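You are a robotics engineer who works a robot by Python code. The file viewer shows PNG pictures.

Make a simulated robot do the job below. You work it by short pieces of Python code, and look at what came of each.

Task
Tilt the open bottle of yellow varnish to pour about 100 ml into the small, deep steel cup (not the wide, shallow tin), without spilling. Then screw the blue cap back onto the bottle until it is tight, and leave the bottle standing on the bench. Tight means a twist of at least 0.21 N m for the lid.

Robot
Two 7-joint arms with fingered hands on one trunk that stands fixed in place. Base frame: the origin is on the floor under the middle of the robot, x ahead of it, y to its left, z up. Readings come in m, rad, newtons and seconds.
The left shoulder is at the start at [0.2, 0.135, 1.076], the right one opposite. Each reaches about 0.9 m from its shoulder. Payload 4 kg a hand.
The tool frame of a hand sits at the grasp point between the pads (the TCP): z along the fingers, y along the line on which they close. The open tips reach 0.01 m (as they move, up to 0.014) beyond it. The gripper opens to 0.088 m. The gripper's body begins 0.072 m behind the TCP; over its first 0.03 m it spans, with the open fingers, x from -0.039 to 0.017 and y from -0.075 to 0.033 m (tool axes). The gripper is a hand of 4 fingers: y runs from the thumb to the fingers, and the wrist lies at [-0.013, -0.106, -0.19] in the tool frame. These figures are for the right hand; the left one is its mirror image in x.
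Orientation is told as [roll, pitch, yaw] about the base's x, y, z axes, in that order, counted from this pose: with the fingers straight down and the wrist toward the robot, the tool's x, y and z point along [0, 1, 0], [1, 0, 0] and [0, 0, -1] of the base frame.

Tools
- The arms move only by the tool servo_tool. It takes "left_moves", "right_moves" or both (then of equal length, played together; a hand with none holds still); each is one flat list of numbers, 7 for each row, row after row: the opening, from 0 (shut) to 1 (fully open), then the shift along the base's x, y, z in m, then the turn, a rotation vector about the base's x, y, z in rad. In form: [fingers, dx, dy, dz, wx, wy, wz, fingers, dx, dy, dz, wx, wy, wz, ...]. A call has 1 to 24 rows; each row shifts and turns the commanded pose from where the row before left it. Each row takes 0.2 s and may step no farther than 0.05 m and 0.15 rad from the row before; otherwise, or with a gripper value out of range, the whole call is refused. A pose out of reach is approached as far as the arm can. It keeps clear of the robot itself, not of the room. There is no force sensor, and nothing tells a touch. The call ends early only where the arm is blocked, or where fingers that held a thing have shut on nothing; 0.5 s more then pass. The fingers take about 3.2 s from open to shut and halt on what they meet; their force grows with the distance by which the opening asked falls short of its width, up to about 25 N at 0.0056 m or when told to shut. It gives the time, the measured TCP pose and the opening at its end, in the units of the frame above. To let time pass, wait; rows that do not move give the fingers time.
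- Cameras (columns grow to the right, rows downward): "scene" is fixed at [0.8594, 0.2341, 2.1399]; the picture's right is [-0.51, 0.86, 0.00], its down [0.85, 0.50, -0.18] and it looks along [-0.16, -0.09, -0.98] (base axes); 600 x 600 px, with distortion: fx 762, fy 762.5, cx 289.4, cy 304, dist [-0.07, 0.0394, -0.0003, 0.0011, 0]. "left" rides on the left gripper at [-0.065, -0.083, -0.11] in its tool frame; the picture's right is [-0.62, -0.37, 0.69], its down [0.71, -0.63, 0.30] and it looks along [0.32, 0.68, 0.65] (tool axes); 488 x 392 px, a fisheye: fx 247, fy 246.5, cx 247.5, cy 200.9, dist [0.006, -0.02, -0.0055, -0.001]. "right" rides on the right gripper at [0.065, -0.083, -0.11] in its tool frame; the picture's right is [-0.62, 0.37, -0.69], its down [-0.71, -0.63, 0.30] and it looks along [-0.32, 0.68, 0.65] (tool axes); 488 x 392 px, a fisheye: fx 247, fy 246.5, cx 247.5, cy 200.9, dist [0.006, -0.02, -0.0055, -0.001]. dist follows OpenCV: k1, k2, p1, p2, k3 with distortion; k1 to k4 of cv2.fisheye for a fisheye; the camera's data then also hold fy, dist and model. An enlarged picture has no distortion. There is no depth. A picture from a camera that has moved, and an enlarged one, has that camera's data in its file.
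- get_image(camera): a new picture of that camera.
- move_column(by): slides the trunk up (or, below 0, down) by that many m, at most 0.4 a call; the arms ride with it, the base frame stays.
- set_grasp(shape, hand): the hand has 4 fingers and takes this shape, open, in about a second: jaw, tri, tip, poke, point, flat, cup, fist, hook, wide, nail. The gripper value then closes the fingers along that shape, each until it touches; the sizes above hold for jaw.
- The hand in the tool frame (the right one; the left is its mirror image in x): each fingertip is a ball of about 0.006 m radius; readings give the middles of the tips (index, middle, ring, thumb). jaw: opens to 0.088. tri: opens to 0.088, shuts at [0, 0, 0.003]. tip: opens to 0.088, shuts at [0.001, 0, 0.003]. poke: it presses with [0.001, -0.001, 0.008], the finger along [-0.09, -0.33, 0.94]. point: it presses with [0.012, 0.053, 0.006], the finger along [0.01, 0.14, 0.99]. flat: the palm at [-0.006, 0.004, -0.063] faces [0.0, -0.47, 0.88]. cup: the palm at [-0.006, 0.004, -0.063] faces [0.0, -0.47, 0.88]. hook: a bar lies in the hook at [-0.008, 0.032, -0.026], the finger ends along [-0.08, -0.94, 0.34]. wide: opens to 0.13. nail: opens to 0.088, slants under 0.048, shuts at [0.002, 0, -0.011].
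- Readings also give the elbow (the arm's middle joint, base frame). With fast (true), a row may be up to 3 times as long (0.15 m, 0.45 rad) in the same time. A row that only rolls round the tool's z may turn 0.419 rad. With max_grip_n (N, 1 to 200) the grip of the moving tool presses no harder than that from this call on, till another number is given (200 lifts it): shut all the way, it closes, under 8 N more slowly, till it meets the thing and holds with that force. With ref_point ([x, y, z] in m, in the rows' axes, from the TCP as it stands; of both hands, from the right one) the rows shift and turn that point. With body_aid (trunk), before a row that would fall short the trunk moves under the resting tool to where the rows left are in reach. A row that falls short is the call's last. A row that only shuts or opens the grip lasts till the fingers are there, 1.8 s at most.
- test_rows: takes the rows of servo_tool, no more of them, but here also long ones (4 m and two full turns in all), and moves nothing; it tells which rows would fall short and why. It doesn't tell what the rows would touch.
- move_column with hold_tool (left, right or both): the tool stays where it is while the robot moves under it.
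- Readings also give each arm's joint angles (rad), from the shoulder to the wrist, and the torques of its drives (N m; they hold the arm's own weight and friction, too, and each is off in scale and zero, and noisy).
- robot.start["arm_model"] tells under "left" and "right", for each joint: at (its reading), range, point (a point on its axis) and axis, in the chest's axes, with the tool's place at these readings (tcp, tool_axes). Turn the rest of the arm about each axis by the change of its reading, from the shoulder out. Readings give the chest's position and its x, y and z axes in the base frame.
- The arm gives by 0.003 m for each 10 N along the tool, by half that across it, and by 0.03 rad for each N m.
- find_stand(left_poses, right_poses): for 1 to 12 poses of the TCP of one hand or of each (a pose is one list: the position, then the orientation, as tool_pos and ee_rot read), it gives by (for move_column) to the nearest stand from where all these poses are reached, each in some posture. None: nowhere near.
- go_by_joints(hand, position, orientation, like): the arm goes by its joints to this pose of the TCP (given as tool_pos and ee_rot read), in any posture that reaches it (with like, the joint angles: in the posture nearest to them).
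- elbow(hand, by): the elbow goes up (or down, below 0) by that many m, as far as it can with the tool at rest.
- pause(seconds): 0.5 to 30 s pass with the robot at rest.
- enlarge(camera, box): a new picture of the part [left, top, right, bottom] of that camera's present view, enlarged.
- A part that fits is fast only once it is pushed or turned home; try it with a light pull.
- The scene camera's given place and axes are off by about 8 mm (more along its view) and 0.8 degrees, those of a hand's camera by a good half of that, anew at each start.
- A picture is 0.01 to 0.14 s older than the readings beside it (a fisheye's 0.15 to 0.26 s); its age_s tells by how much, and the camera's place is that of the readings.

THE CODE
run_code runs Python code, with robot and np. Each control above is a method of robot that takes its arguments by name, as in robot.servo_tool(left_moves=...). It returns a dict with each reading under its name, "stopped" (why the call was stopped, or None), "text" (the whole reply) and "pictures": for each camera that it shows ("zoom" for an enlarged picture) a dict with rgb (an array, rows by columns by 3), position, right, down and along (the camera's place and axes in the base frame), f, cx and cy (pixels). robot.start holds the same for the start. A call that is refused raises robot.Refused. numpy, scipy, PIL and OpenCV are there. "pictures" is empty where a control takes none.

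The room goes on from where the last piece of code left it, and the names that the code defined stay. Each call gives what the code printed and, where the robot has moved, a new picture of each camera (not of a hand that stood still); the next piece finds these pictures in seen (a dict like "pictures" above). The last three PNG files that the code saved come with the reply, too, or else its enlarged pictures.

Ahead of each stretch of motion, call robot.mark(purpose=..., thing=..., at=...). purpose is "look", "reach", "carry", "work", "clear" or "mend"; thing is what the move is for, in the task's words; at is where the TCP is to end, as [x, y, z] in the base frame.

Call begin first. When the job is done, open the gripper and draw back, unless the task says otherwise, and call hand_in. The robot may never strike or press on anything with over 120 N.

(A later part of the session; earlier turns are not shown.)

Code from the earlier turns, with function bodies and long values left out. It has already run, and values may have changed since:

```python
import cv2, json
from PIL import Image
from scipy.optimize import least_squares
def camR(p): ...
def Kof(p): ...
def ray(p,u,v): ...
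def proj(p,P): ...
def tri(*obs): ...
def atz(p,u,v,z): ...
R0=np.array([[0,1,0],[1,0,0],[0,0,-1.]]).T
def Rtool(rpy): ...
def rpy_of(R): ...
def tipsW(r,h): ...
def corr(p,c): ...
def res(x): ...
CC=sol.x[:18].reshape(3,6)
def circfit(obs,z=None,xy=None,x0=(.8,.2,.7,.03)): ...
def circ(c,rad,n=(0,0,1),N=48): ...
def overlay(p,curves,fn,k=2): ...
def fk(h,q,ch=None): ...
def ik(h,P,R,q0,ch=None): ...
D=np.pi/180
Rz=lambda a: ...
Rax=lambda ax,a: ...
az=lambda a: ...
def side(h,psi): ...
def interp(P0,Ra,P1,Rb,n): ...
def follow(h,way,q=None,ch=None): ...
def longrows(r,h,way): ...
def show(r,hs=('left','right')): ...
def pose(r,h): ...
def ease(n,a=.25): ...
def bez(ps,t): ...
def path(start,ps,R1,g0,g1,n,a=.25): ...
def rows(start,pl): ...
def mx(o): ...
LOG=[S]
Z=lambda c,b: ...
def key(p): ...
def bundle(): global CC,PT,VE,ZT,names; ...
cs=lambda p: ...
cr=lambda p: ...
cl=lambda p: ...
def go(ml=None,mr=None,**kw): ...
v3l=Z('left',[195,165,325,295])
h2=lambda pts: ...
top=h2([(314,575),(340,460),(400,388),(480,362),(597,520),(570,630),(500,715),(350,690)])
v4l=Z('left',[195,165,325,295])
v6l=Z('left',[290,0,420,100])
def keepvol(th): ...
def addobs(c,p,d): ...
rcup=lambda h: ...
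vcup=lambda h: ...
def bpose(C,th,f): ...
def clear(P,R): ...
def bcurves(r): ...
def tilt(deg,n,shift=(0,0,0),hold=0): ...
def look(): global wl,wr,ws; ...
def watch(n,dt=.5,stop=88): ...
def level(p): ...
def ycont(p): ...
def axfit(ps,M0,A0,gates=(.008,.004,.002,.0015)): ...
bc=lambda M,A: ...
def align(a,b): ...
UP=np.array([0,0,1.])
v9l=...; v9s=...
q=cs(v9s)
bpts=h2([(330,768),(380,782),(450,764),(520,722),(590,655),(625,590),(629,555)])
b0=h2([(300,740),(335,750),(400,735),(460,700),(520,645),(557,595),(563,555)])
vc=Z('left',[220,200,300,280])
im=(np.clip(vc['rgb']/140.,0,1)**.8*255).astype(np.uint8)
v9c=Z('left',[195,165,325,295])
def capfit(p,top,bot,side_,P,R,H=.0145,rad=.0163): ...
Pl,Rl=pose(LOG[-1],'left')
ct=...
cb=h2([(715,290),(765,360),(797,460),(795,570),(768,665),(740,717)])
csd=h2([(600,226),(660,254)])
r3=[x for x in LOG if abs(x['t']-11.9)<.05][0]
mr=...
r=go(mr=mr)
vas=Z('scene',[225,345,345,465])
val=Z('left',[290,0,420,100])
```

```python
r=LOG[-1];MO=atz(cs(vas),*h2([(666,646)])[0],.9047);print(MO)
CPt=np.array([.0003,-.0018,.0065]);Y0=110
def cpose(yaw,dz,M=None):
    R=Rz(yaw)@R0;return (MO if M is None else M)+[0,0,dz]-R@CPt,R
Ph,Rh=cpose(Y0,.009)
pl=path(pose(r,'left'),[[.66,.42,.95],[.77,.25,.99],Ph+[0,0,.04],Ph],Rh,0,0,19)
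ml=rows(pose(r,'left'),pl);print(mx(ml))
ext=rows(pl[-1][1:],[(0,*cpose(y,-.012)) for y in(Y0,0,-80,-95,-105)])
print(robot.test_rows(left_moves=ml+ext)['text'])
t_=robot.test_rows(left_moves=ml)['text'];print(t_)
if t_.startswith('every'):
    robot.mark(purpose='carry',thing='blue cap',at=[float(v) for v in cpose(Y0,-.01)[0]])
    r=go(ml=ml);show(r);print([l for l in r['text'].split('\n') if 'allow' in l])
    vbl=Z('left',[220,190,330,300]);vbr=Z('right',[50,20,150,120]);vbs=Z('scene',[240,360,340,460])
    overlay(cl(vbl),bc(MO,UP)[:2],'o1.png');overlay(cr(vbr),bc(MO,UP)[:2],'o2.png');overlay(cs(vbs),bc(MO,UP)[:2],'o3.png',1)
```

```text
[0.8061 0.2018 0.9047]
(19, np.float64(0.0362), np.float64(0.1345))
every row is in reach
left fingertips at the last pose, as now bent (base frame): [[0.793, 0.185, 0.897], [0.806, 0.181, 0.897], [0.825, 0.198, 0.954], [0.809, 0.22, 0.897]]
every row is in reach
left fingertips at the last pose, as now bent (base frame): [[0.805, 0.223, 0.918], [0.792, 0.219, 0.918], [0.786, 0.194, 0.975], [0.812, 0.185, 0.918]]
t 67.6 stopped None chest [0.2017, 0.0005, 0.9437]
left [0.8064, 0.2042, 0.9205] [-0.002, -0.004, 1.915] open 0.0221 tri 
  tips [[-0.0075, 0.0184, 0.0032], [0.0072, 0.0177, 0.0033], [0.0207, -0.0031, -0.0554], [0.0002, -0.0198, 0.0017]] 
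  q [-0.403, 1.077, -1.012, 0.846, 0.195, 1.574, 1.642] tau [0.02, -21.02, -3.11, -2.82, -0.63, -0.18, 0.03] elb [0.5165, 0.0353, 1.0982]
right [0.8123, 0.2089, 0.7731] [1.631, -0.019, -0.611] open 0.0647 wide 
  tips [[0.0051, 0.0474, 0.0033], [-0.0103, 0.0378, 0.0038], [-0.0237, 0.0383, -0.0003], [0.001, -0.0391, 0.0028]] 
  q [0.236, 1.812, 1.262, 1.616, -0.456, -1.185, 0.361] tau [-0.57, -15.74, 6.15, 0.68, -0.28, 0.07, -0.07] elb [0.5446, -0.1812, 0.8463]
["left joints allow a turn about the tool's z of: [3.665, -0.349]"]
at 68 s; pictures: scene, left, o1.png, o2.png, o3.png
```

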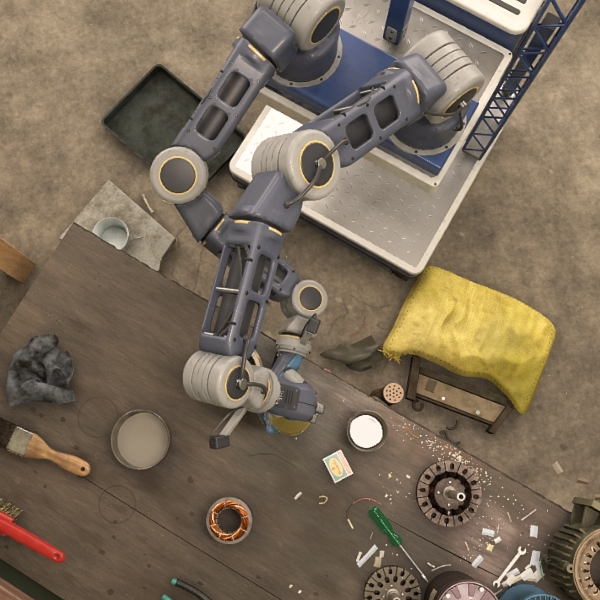

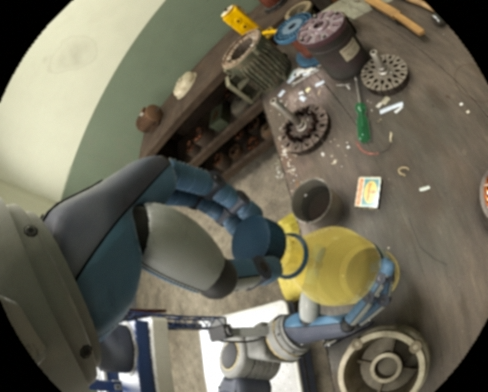

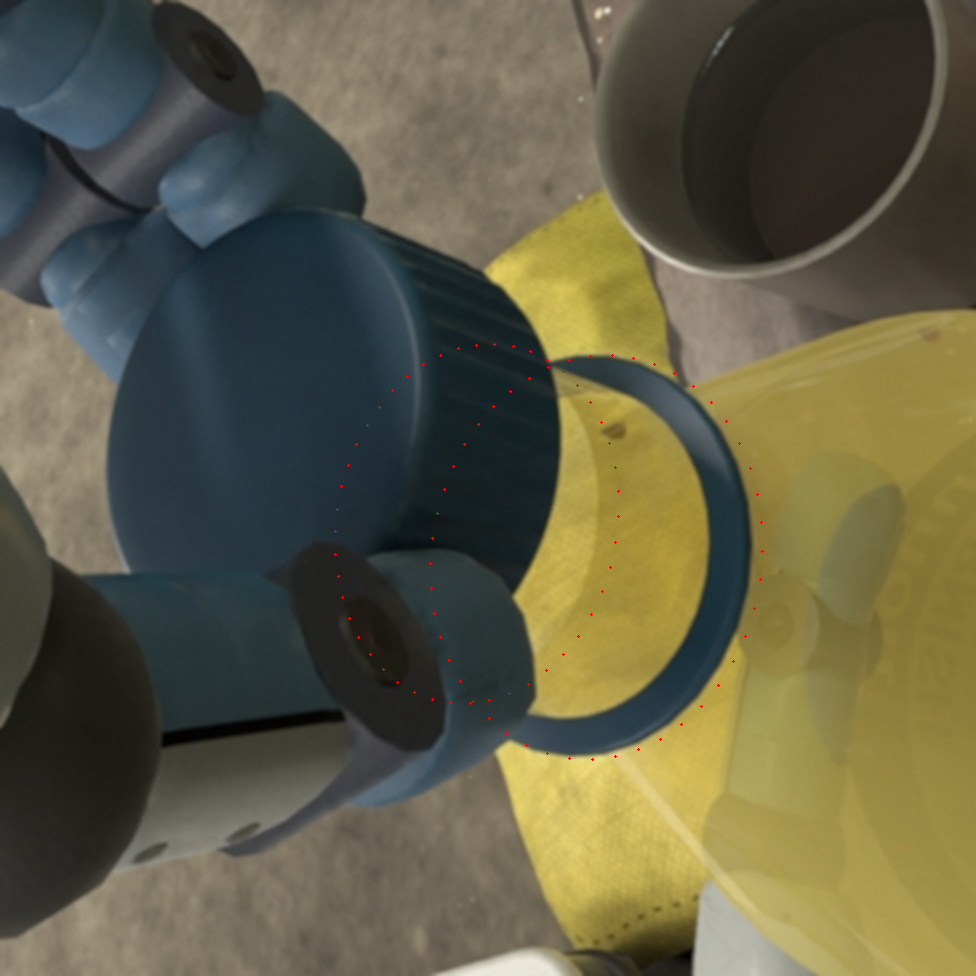

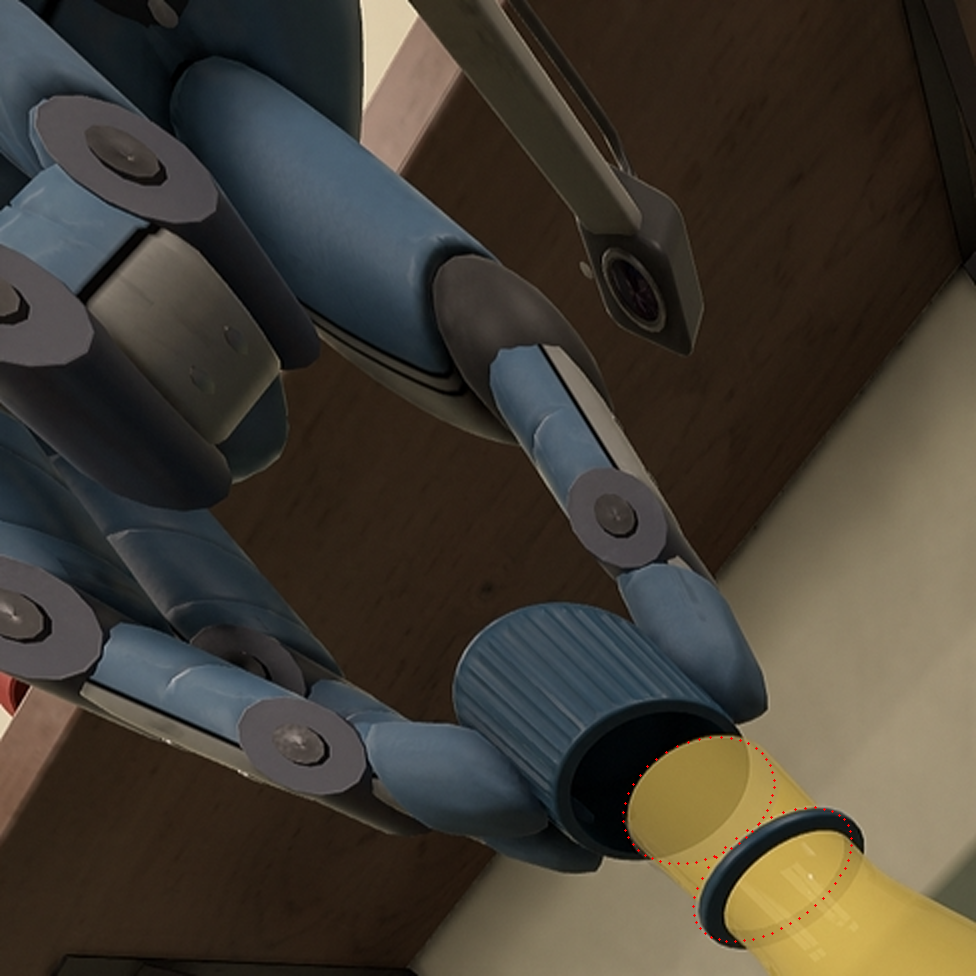

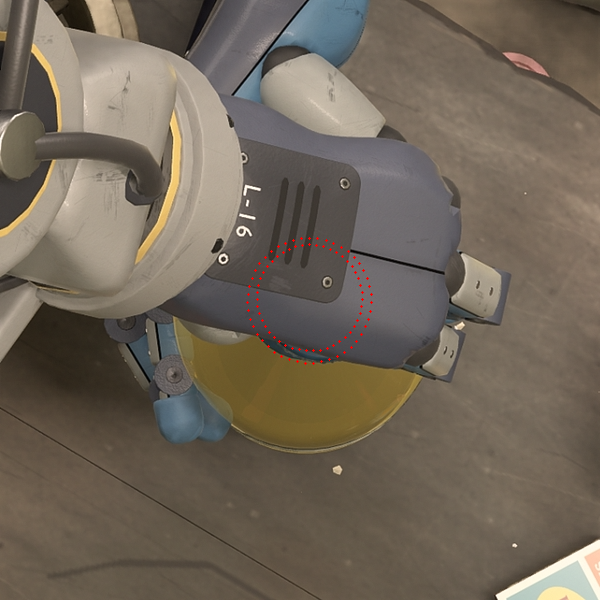

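```python
def cres(p,pts,c,A,rr,sh=0):
    e=[]
    for u,v in h2(pts):
        o,d=ray(p,u,v);o=o+sh;X=circ(c,rr,A,360);q=np.cross(X-o,d);k=np.linalg.norm(q,axis=1).min()
        Xp=o+d*((c-o)@A)/(d@A);rad=Xp-c;rad/=np.linalg.norm(rad);t=np.cross(A,rad);n=np.cross(t,d);n/=np.linalg.norm(n)
        e.append((np.linalg.norm(Xp-c)-rr)*abs(n@rad))
    return e
def jointfit(L,Rr,pl_,pr_,C0,M0):
    def f(x):
        C=C0+x[:3];A=np.array([x[3],x[4],1]);A/=np.linalg.norm(A);M=M0+x[5:8];e=[];AB=np.array([x[14],x[15],1]);AB/=np.linalg.norm(AB)
        for d_,p,sh in((L,pl_,0),(Rr,pr_,x[8:11])):
            e+=cres(p,d_.get('top',[]),C+(.0145+x[11])*A,A,.0161+x[12],sh)+cres(p,d_.get('bot',[]),C,A,.0163+x[12],sh)+cres(p,d_.get('mouth',[]),M,AB,.0138+x[12],sh)
            e+=list(np.array(cres(p,d_.get('ring',[]),M-(.016+x[13])*AB,AB,.0159+x[12],sh))-.0009)
        return np.r_[np.array(e)/.00015,x[8:11]/.002,x[11]/.001,x[12]/.0003,x[13]/.001,x[14:16]/.008]
    o=least_squares(f,np.zeros(16),x_scale=.001);x=o.x
    print('cap bottom',C0+x[:3],'axis',x[3:5],'mouth',M0+x[5:8],'axis',x[14:16],'rel',C0+x[:3]-M0-x[5:8],'cam',x[8:11],'dims',x[11:14],'rms',np.sqrt(np.mean(o.fun**2)));return C0+x[:3],M0+x[5:8],x
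Lp=dict(top=[(107,470),(120,375),(165,285),(240,225),(310,209),(365,221),(118,545),(400,290),(420,380),(405,480)],bot=[(500,286),(540,345),(560,430),(550,520),(518,592)],ring=[(600,355),(670,378),(725,440),(751,540),(735,635),(680,715),(590,755),(520,742)],mouth=[(585,420),(599,495),(585,580),(545,645)])
Rp=dict(bot=[(556,805),(575,750),(620,712),(670,698),(715,707),(738,735),(580,845),(630,860)],top=[(453,695),(470,645),(510,613),(555,602),(600,608)],mouth=[(627,820),(645,775),(680,747),(720,736),(760,748)],ring=[(699,910),(715,865),(760,825),(820,808),(855,822),(864,845),(710,937),(735,947)])
r=LOG[-1];Pl,Rl=pose(r,'left')
C,M,x=jointfit(Lp,Rp,cl(vbl),cr(vbr),Pl+Rl@CPt,MO);print('cap in tool',Rl.T@(C-Pl))
A=np.array([x[3],x[4],1]);cv_=[circ(C,.0163+x[12],A),circ(C+(.0145+x[11])*A,.0161+x[12],A),circ(M,.0138+x[12]),circ(M-(.016+x[13])*UP,.0168+x[12])]
overlay(cl(vbl),cv_,'o1.png');overlay(cr(vbr),[c-x[8:11] for c in cv_],'o2.png')
```

```text
cap bottom [0.8039 0.2063 0.9104] axis [-0.0103  0.025 ] mouth [0.8044 0.2028 0.904 ] axis [-0.0012  0.0039] rel [-0.0004  0.0035  0.0064] cam [0.0013 0.0024 0.0018] dims [0.0012 0.0002 0.0004] rms 1.2036286155573384
cap in tool [0.0016 0.0028 0.0101]
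at 68 s; pictures: o1.png, o2.png
```

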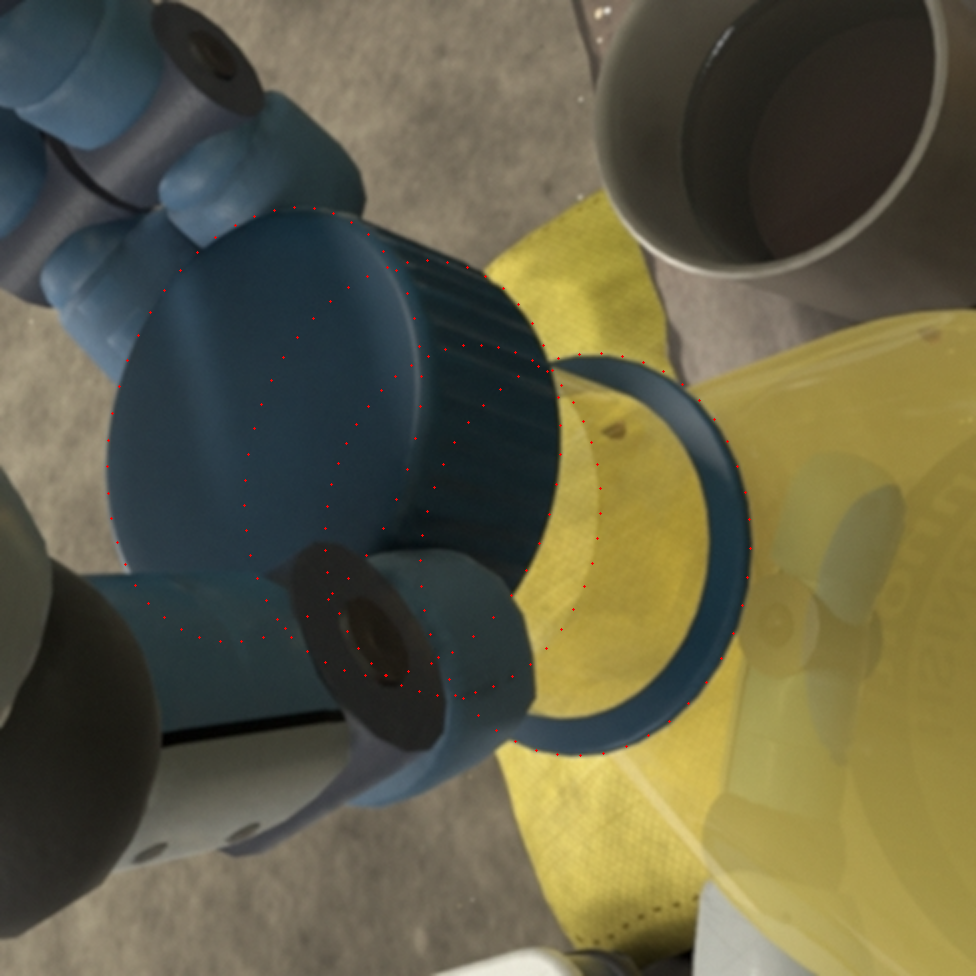

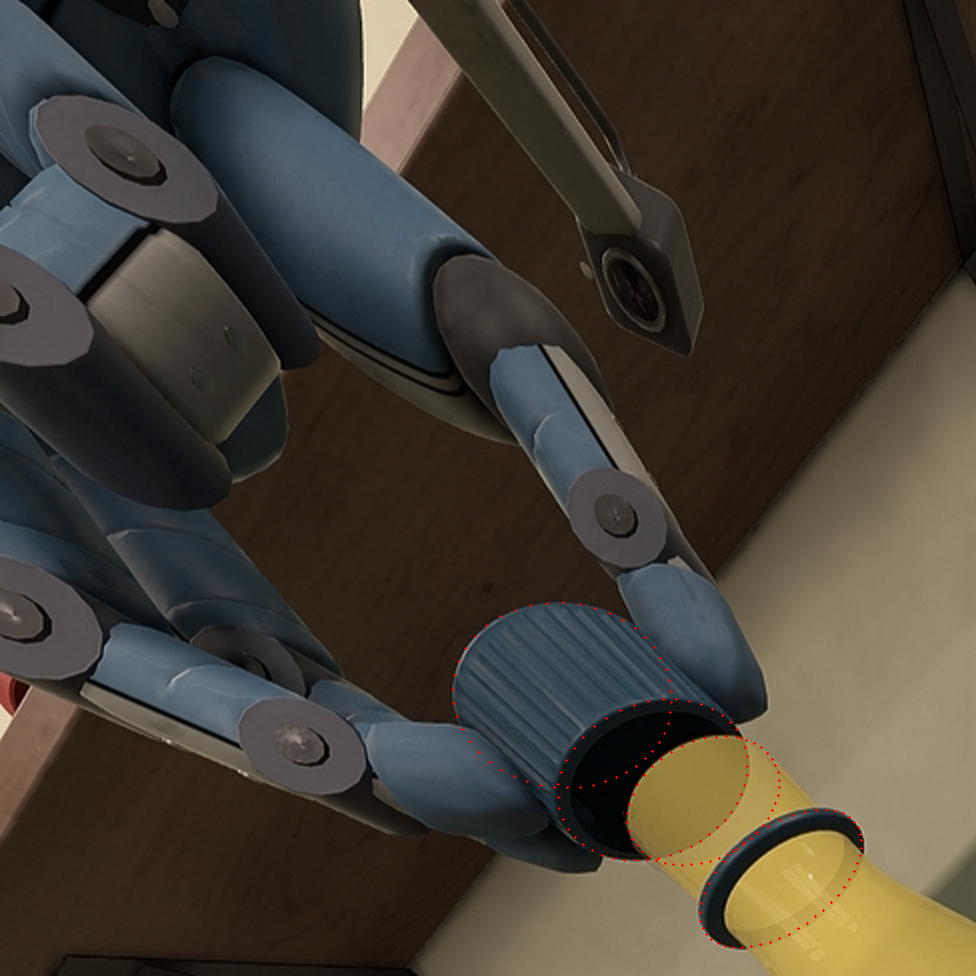

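```python
print(capfit(corr(vbl,CC[2]),h2(Lp['top']),h2(Lp['bot']),[],Pl,Rl))
r=go(ml=[0,.0003,-.0022,-.002,.009,.004,0, 0,.0002,-.0013,-.003,.005,.002,0]);show(r,['left'])
def near():
    global nl,nr
    nl=Z('left',[220,190,330,300]);nr=Z('right',[45,25,145,125])
    for p,fn in((nl,'o1.png'),(nr,'o2.png')):
        im=((p['rgb']/255.)**.75*255).astype(np.uint8);Image.fromarray(cv2.resize(im,None,fx=2,fy=2,interpolation=cv2.INTER_CUBIC)).save(fn)
near()
```

```text
(array([-0.0004, -0.0001, -0.0093, -0.0285, -0.0329]), np.float64(0.0006854315946407293))
t 68.3 stopped None chest [0.2017, 0.0005, 0.9437]
left [0.8065, 0.2007, 0.9158] [0.0, -0.012, 1.916] open 0.022 tri 
  tips [[-0.0059, 0.0181, 0.0036], [0.0072, 0.0177, 0.0033], [0.0207, -0.0031, -0.0554], [-0.0018, -0.0197, 0.0022]] 
  q [-0.408, 1.089, -1.011, 0.843, 0.194, 1.578, 1.651] tau [-0.02, -21.3, -2.83, -2.91, -0.71, -0.11, 0.08] elb [0.5144, 0.0347, 1.0947]
at 68 s; pictures: scene, left, o1.png, o2.png
```

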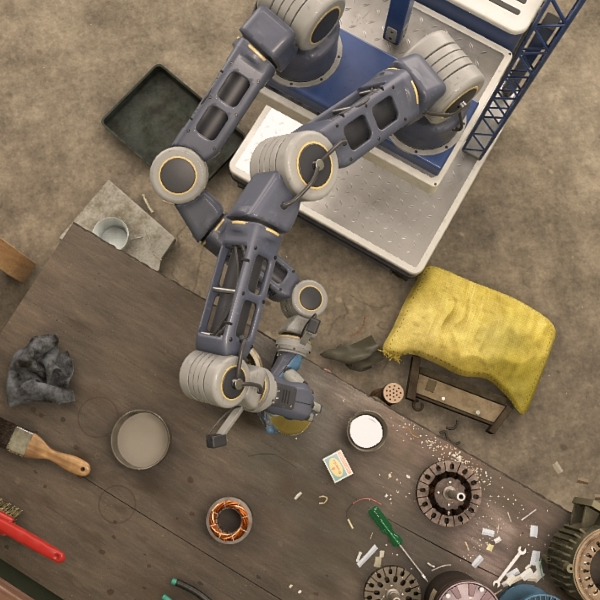

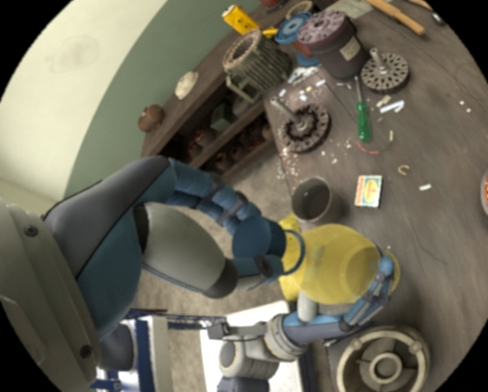

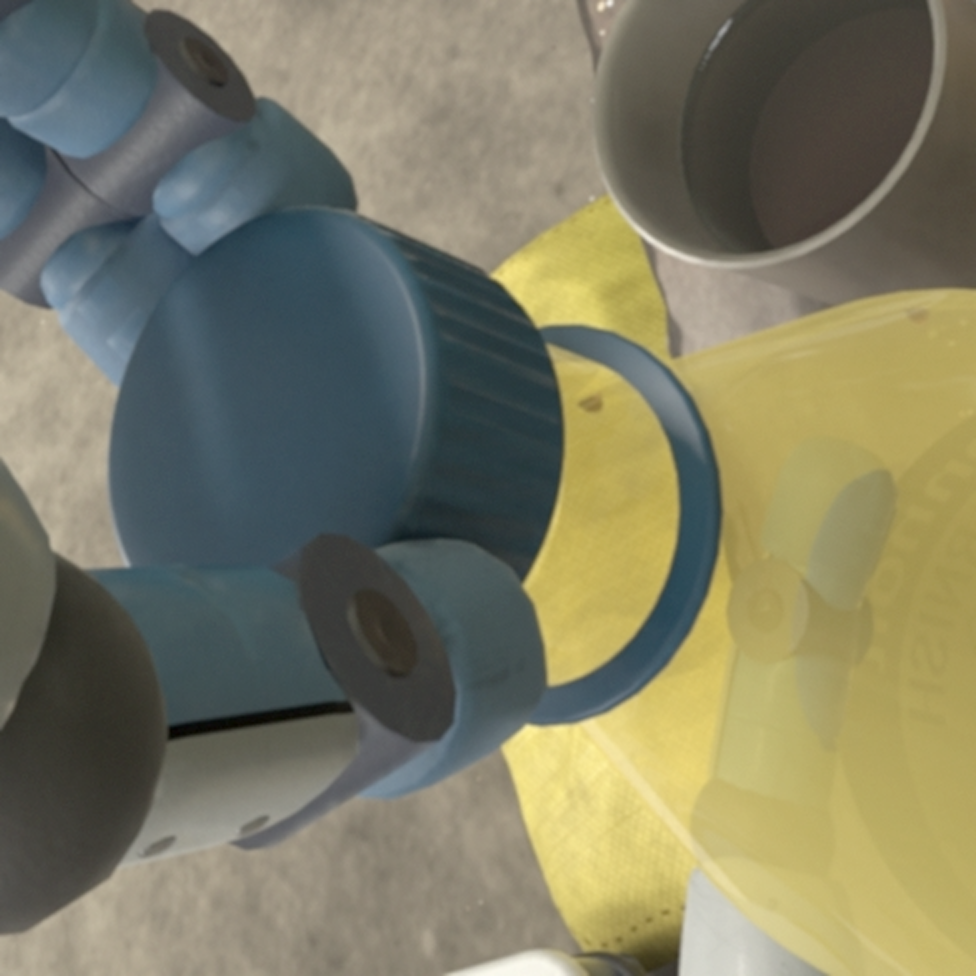

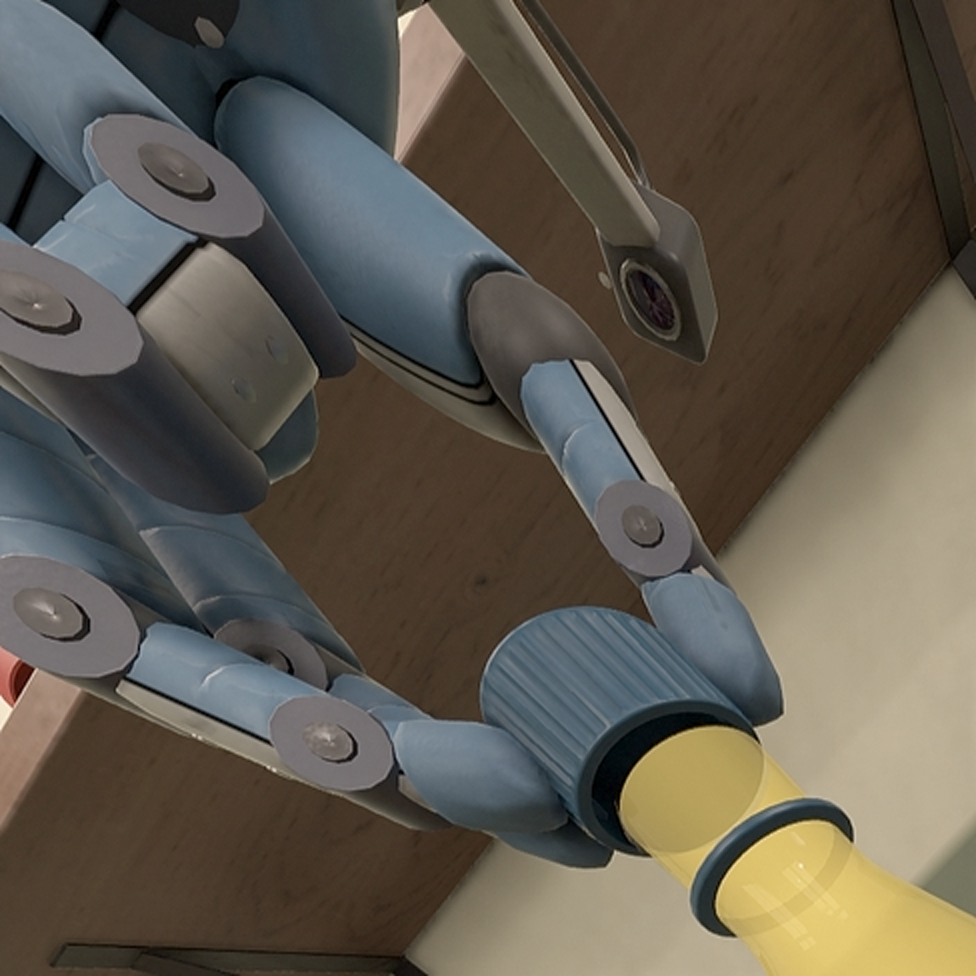

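```python
Lp=dict(top=[(110,470),(122,378),(168,283),(243,222),(315,206),(370,218),(121,545),(405,288),(424,380),(410,480)],bot=[(503,284),(543,342),(564,430),(553,520),(524,585)],ring=[(570,324),(640,347),(697,412),(721,510),(704,605),(648,685),(560,724)])
Rp=dict(bot=[(578,800),(597,748),(640,713),(690,698),(735,707),(758,737),(600,840),(640,856)],top=[(480,695),(496,648),(535,617),(582,606),(628,612)],mouth=[(620,808),(638,763),(672,737),(712,726),(752,738)],ring=[(690,900),(706,855),(751,815),(811,798),(846,812),(854,835),(701,927),(726,937)])
r=LOG[-1];Pl,Rl=pose(r,'left')
C,M,x=jointfit(Lp,Rp,cl(nl),cr(nr),Pl+Rl@CPt,MO);print('cap in tool',Rl.T@(C-Pl))
```

```text
cap bottom [0.8055 0.2018 0.9043] axis [-0.0029  0.021 ] mouth [0.8052 0.2005 0.9008] axis [-0.0008 -0.0009] rel [0.0003 0.0013 0.0034] cam [ 0.003   0.0005 -0.0007] dims [0.001  0.0002 0.0003] rms 1.0989658329693763
cap in tool [0.0006 0.0012 0.0116]
at 68 s; pictures: none, as the robot has not moved
```

```python
r=go(ml=[0,-.0002,-.0008,-.001,.004,0,0, 0,0,0,-.003,0,0,0, 0,0,0,-.003,0,0,0, 0,0,0,-.003,0,0,0, 0,0,0,-.002,0,0,0]);show(r);near()
```

```text
t 69.5 stopped None chest [0.2017, 0.0005, 0.9438]
left [0.8069, 0.1991, 0.9063] [-0.007, -0.023, 1.916] open 0.0221 tri 
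  tips [[-0.0075, 0.018, 0.0025], [0.0072, 0.0177, 0.0033], [0.0207, -0.0031, -0.0554], [-0.0003, -0.0197, 0.002]] 
  q [-0.428, 1.094, -1.012, 0.881, 0.188, 1.543, 1.665] tau [-0.35, -18.4, -2.31, -1.99, -0.21, 0.06, 0.08] elb [0.5147, 0.0256, 1.0905]
right [0.8119, 0.2089, 0.7732] [1.633, -0.018, -0.614] open 0.0646 wide 
  tips [[0.0051, 0.0474, 0.0033], [-0.0103, 0.0378, 0.0038], [-0.0237, 0.0383, -0.0003], [0.001, -0.0391, 0.0028]] 
  q [0.236, 1.812, 1.26, 1.618, -0.457, -1.187, 0.36] tau [-0.32, -15.44, 6.02, 0.23, -0.25, -0.02, -0.02] elb [0.5446, -0.1812, 0.8463]
at 70 s; pictures: scene, left, o1.png, o2.png
```

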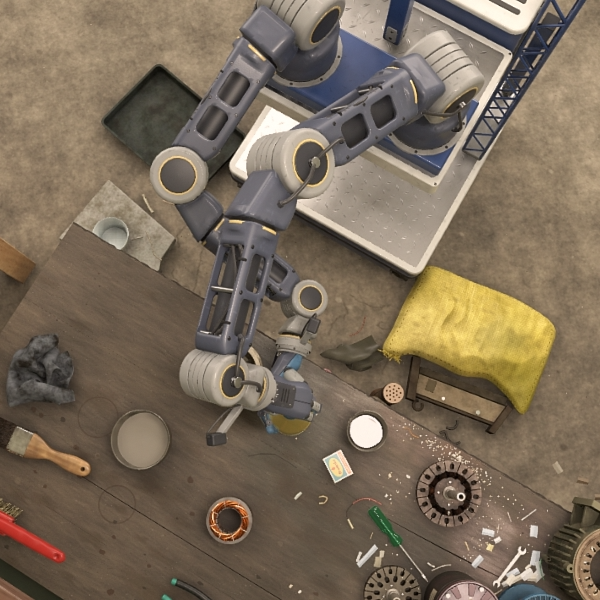

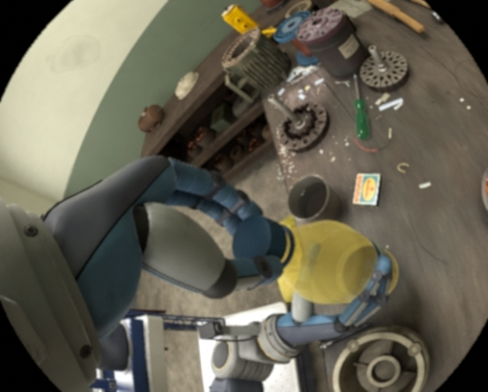

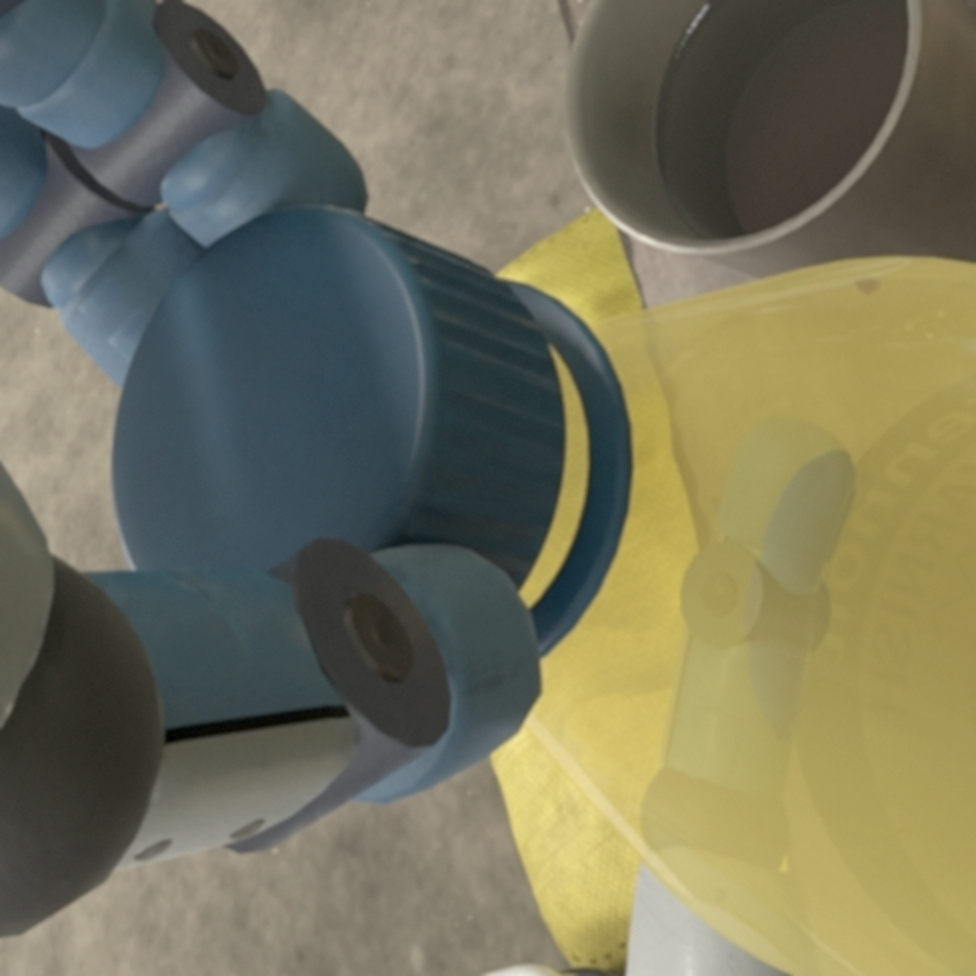

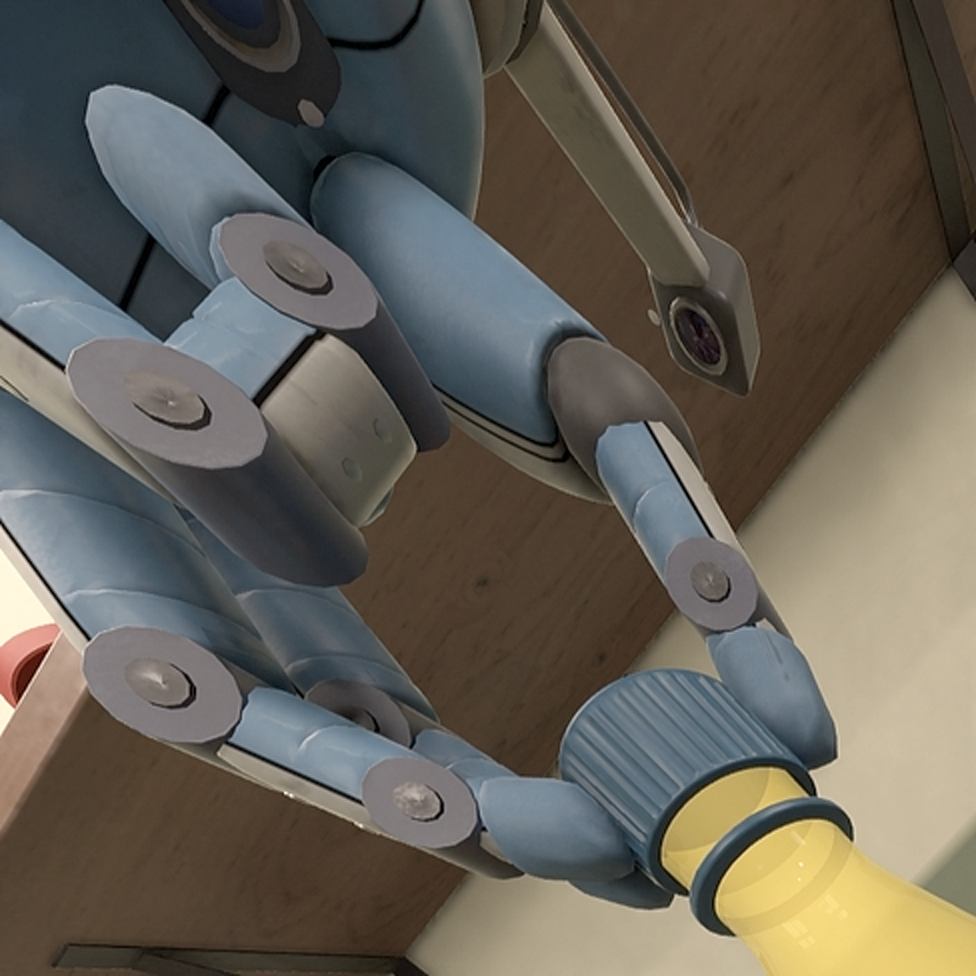

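```python
NR=[Z('right',[60,40,150,130])];nb0=Z('right',[250,290,390,385])
def turn(deg,n,dz=0,g=0,dxy=(0,0)):
    o=[]
    for k in np.diff(np.r_[0,ease(n,.15)]):o+=[g,dxy[0]*k,dxy[1]*k,dz*k,0,0,deg*D*k]
    return [float(v) for v in o]
robot.mark(purpose='work',thing='screw the blue cap onto the bottle',at=[.807,.2,.902])
ml=turn(-105,15,-.001);print(mx(ml));r=go(ml=ml);show(r);near();NR.append(Z('right',[60,40,150,130]))
Image.fromarray(np.hstack([p['rgb'] for p in NR[-2:]])).save('o3.png')
```

```text
(15, np.float64(0.0001), np.float64(0.1434))
t 73.0 stopped None chest [0.2015, 0.0006, 0.9438]
left [0.8064, 0.2005, 0.9051] [-0.004, -0.02, 0.089] open 0.022 tri 
  tips [[-0.0075, 0.018, 0.0025], [0.0072, 0.0177, 0.0033], [0.0207, -0.0031, -0.0554], [-0.0009, -0.02, 0.0017]] 
  q [0.15, 0.522, 0.017, 1.635, 0.079, 0.319, -0.113] tau [0.26, -14.05, 0.33, -3.42, 0.01, -0.01, -0.04] elb [0.4098, 0.1647, 1.2408]
right [0.8121, 0.2091, 0.7731] [1.631, -0.02, -0.615] open 0.0645 wide 
  tips [[0.0052, 0.0447, 0.0028], [-0.0103, 0.0378, 0.0038], [-0.0237, 0.0383, -0.0003], [0.001, -0.0372, 0.0016]] 
  q [0.236, 1.812, 1.26, 1.616, -0.456, -1.187, 0.36] tau [0.33, -16.04, 5.89, 0.29, -0.12, -0.04, 0.01] elb [0.5446, -0.1812, 0.8463]
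at 73 s; pictures: scene, left, o1.png, o2.png, o3.png
```

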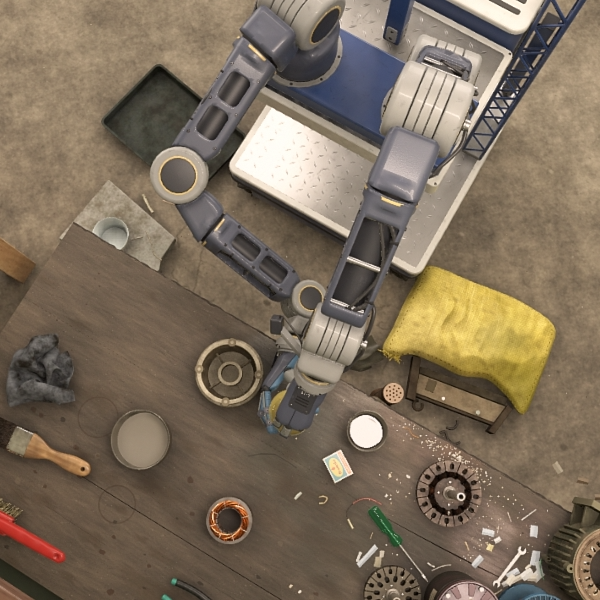

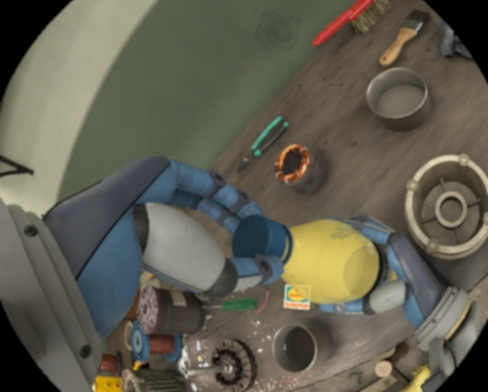

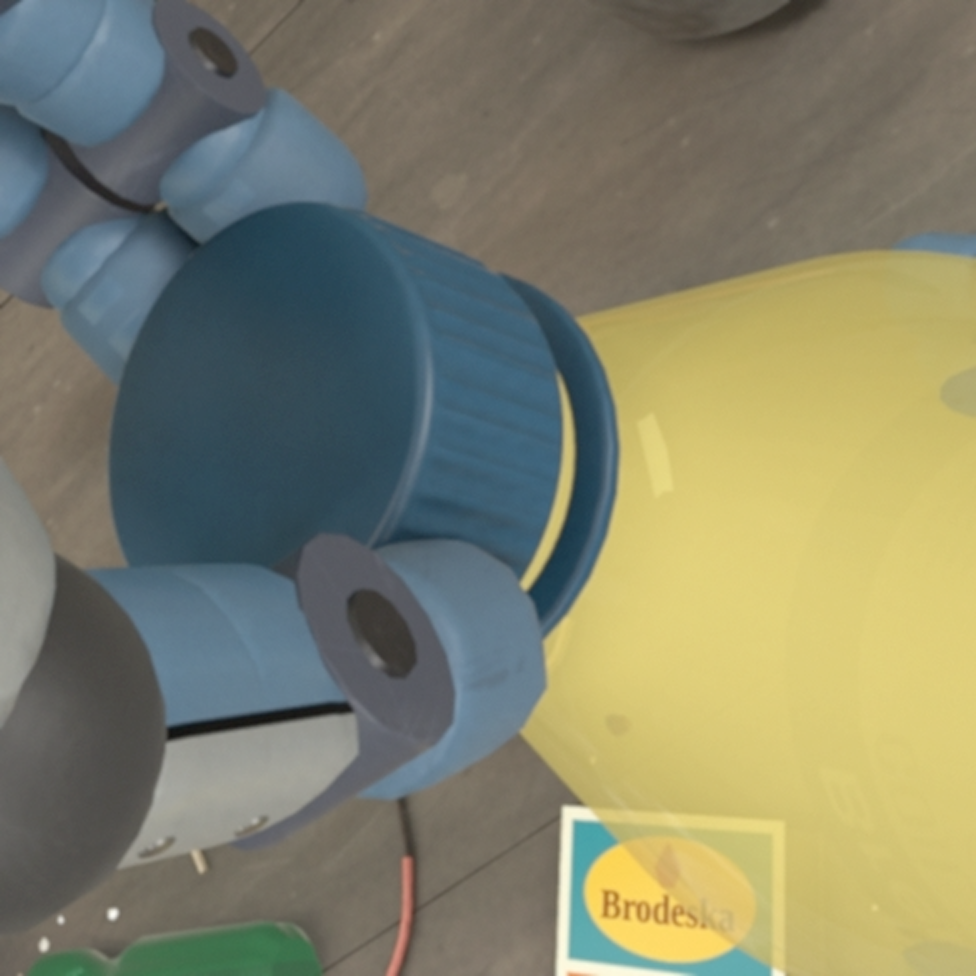

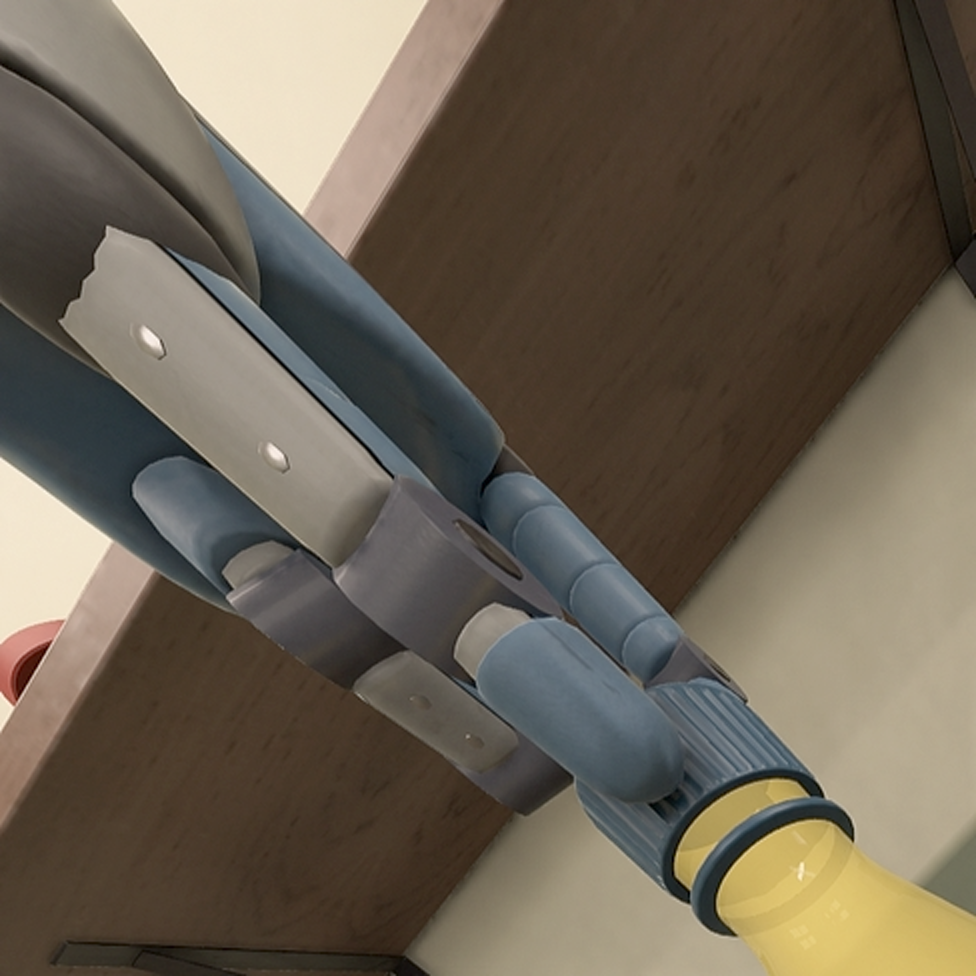

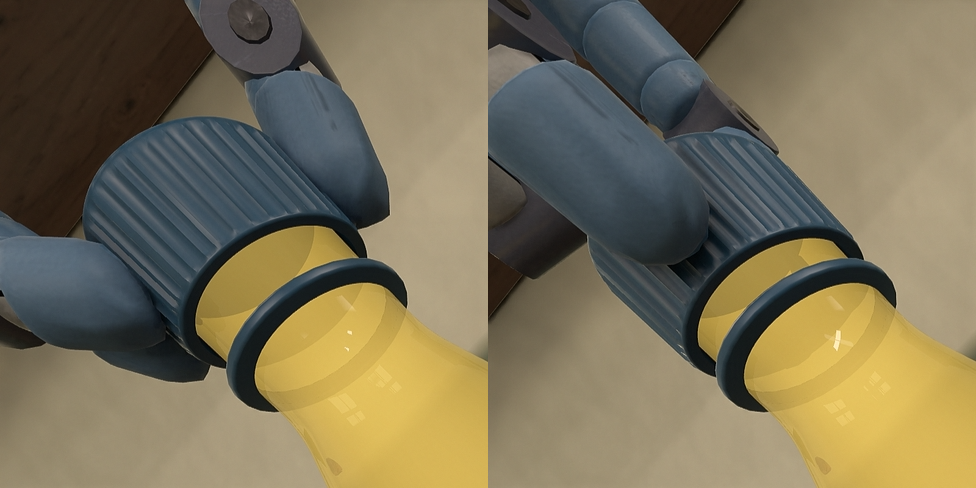

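```python
ml=turn(-105,15,-.0012);t_=robot.test_rows(left_moves=ml)['text'];print(t_)
if t_.startswith('every'):
    r=go(ml=ml);show(r);near();NR.append(Z('right',[60,40,150,130]));print([l for l in r['text'].split('\n') if 'allow' in l])
    Image.fromarray(np.hstack([p['rgb'] for p in NR[-3:]])).save('o2.png')
```

```text
every row is in reach
left fingertips at the last pose, as now bent (base frame): [[0.795, 0.183, 0.898], [0.809, 0.181, 0.898], [0.827, 0.2, 0.956], [0.808, 0.22, 0.898]]
t 76.2 stopped None chest [0.2016, 0.0007, 0.9438]
left [0.8054, 0.1991, 0.9024] [0.0, -0.023, -1.743] open 0.0221 tri 
  tips [[-0.0075, 0.018, 0.0025], [0.0072, 0.0177, 0.0033], [0.0207, -0.0031, -0.0554], [-0.0004, -0.0198, 0.0016]] 
  q [0.466, 1.168, 0.845, 0.565, -0.101, 1.712, -1.749] tau [-0.71, -19.34, 1.9, -2.29, 0.09, 0.33, 0.05] elb [0.5162, 0.2627, 1.0651]
right [0.8119, 0.209, 0.7731] [1.631, -0.02, -0.615] open 0.0646 wide 
  tips [[0.0048, 0.0467, 0.0031], [-0.0103, 0.0378, 0.0038], [-0.0237, 0.0383, -0.0003], [0.001, -0.0372, 0.0016]] 
  q [0.236, 1.812, 1.26, 1.618, -0.457, -1.189, 0.36] tau [0.17, -16.1, 6.18, 0.28, -0.14, -0.03, -0.02] elb [0.5446, -0.1812, 0.8463]
["left joints allow a turn about the tool's z of: [0.0, -4.014]"]
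at 76 s; pictures: scene, left, o1.png, o2.png
```

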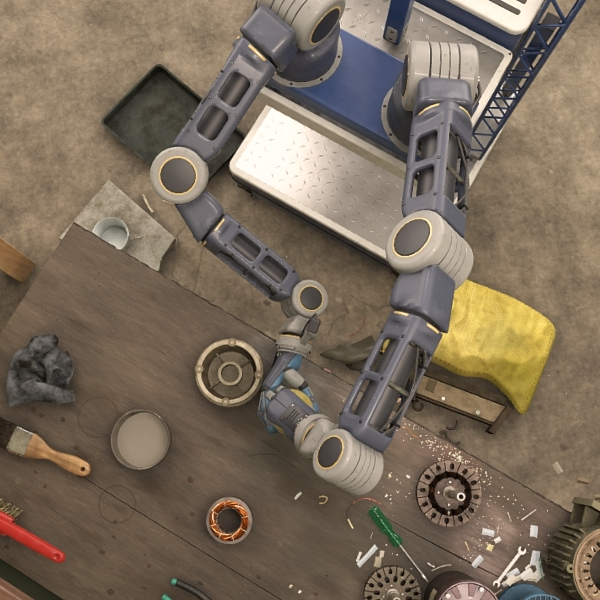

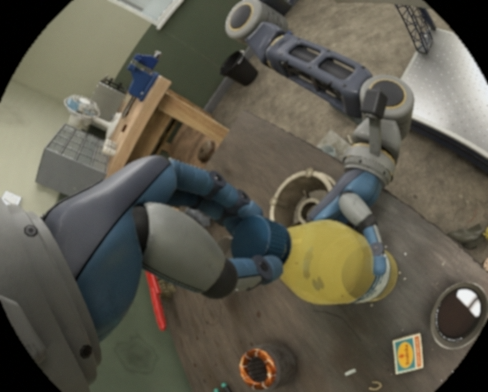

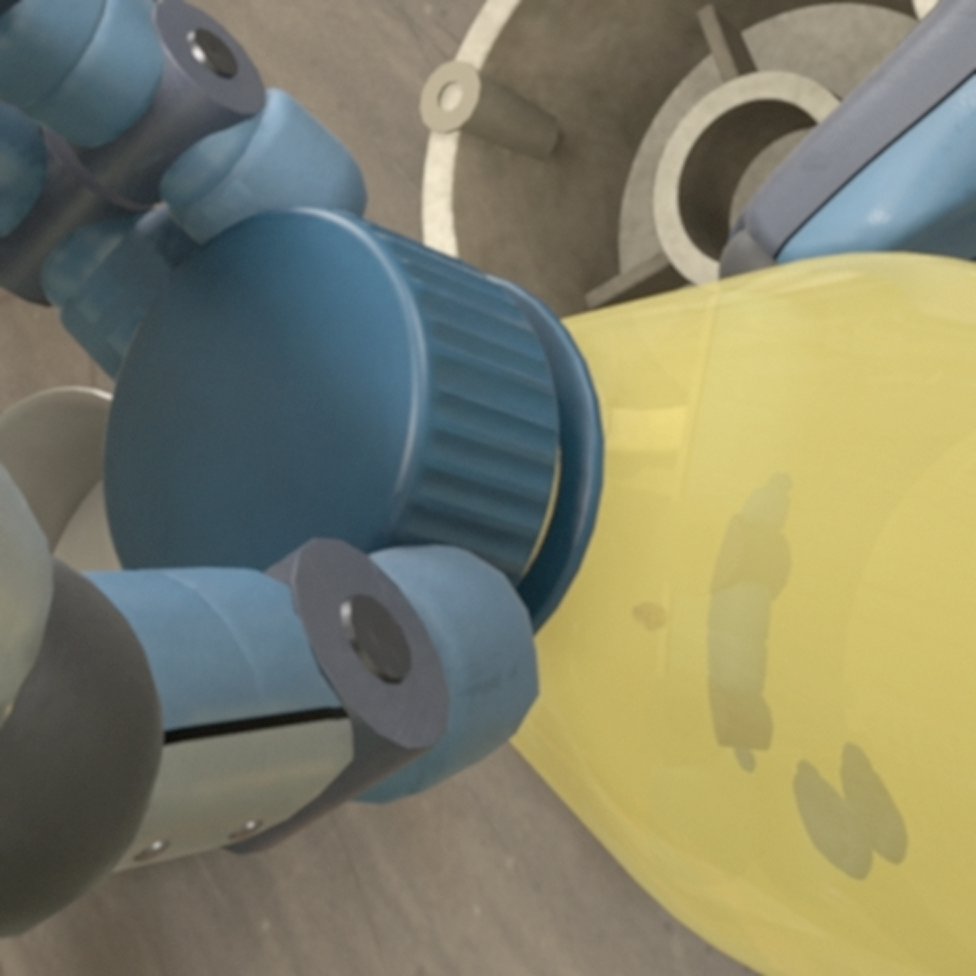

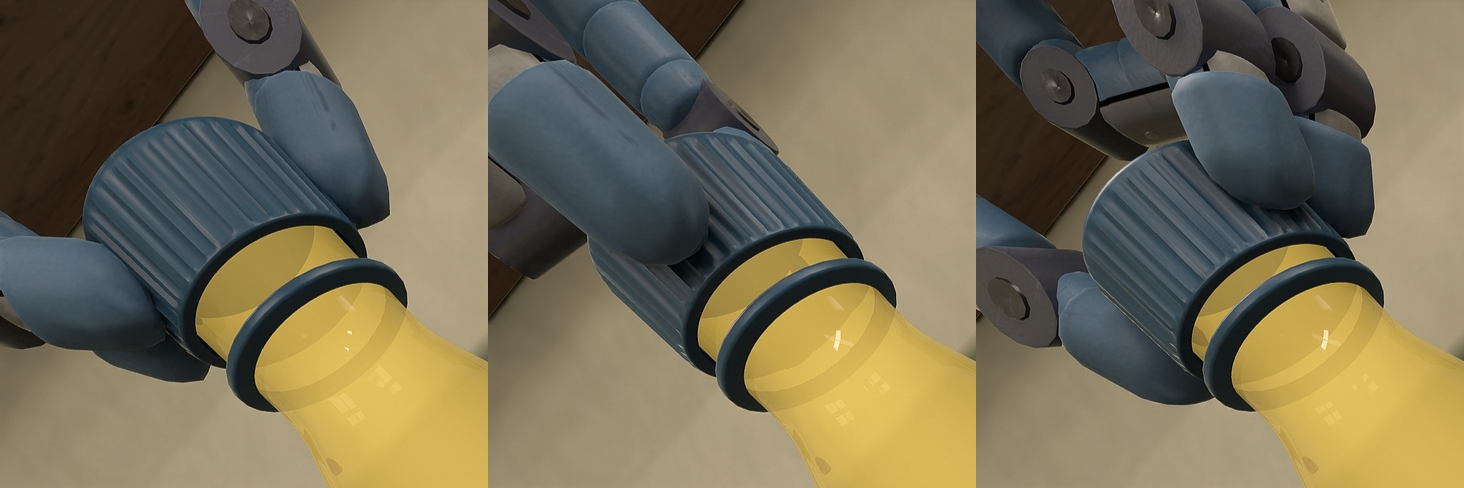

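```python
g=.6
ml=[g,0,0,0,0,0,0, g,.0005,.0003,.0015,.0186,-.0038,.12]+[g,0,0,0,0,0,.2]+[g,0,0,0,0,0,.275]*11+[g,0,0,0,0,0,.2]+[.55,0,0,0,0,0,.12]
t_=robot.test_rows(left_moves=ml)['text'];print(t_)
if t_.startswith('every'):
    r=go(ml=ml);show(r);near();NR.append(Z('right',[60,40,150,130]))
    Image.fromarray(np.hstack([p['rgb'] for p in NR[-2:]])).save('o3.png')
```

```text
every row is in reach
left fingertips at the last pose, as now bent (base frame): [[0.806, 0.219, 0.899], [0.793, 0.215, 0.899], [0.787, 0.19, 0.957], [0.812, 0.181, 0.9]]
t 80.7 stopped None chest [0.2015, -0.0012, 0.9464]
left [0.806, 0.2005, 0.9016] [-0.005, -0.01, 1.919] open 0.0476 tri 
  tips [[-0.0069, 0.0297, 0.0027], [0.0062, 0.0298, 0.0037], [0.0215, -0.0072, -0.0458], [0.0003, -0.0295, 0.0038]] 
  q [-0.38, 1.04, -0.836, 0.894, 0.051, 1.524, 1.74] tau [0.42, -21.49, -2.45, -3.3, -0.78, -0.12, 0.0] elb [0.5103, 0.0356, 1.1081]
right [0.8123, 0.2089, 0.7731] [1.631, -0.018, -0.614] open 0.0646 wide 
  tips [[0.0048, 0.0467, 0.0031], [-0.0103, 0.0378, 0.0038], [-0.0237, 0.0383, -0.0003], [0.001, -0.0372, 0.0016]] 
  q [0.234, 1.813, 1.26, 1.614, -0.459, -1.185, 0.361] tau [-0.17, -15.74, 6.01, 0.52, -0.3, -0.02, 0.01] elb [0.5463, -0.1839, 0.847]
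at 81 s; pictures: scene, left, o1.png, o2.png, o3.png
```

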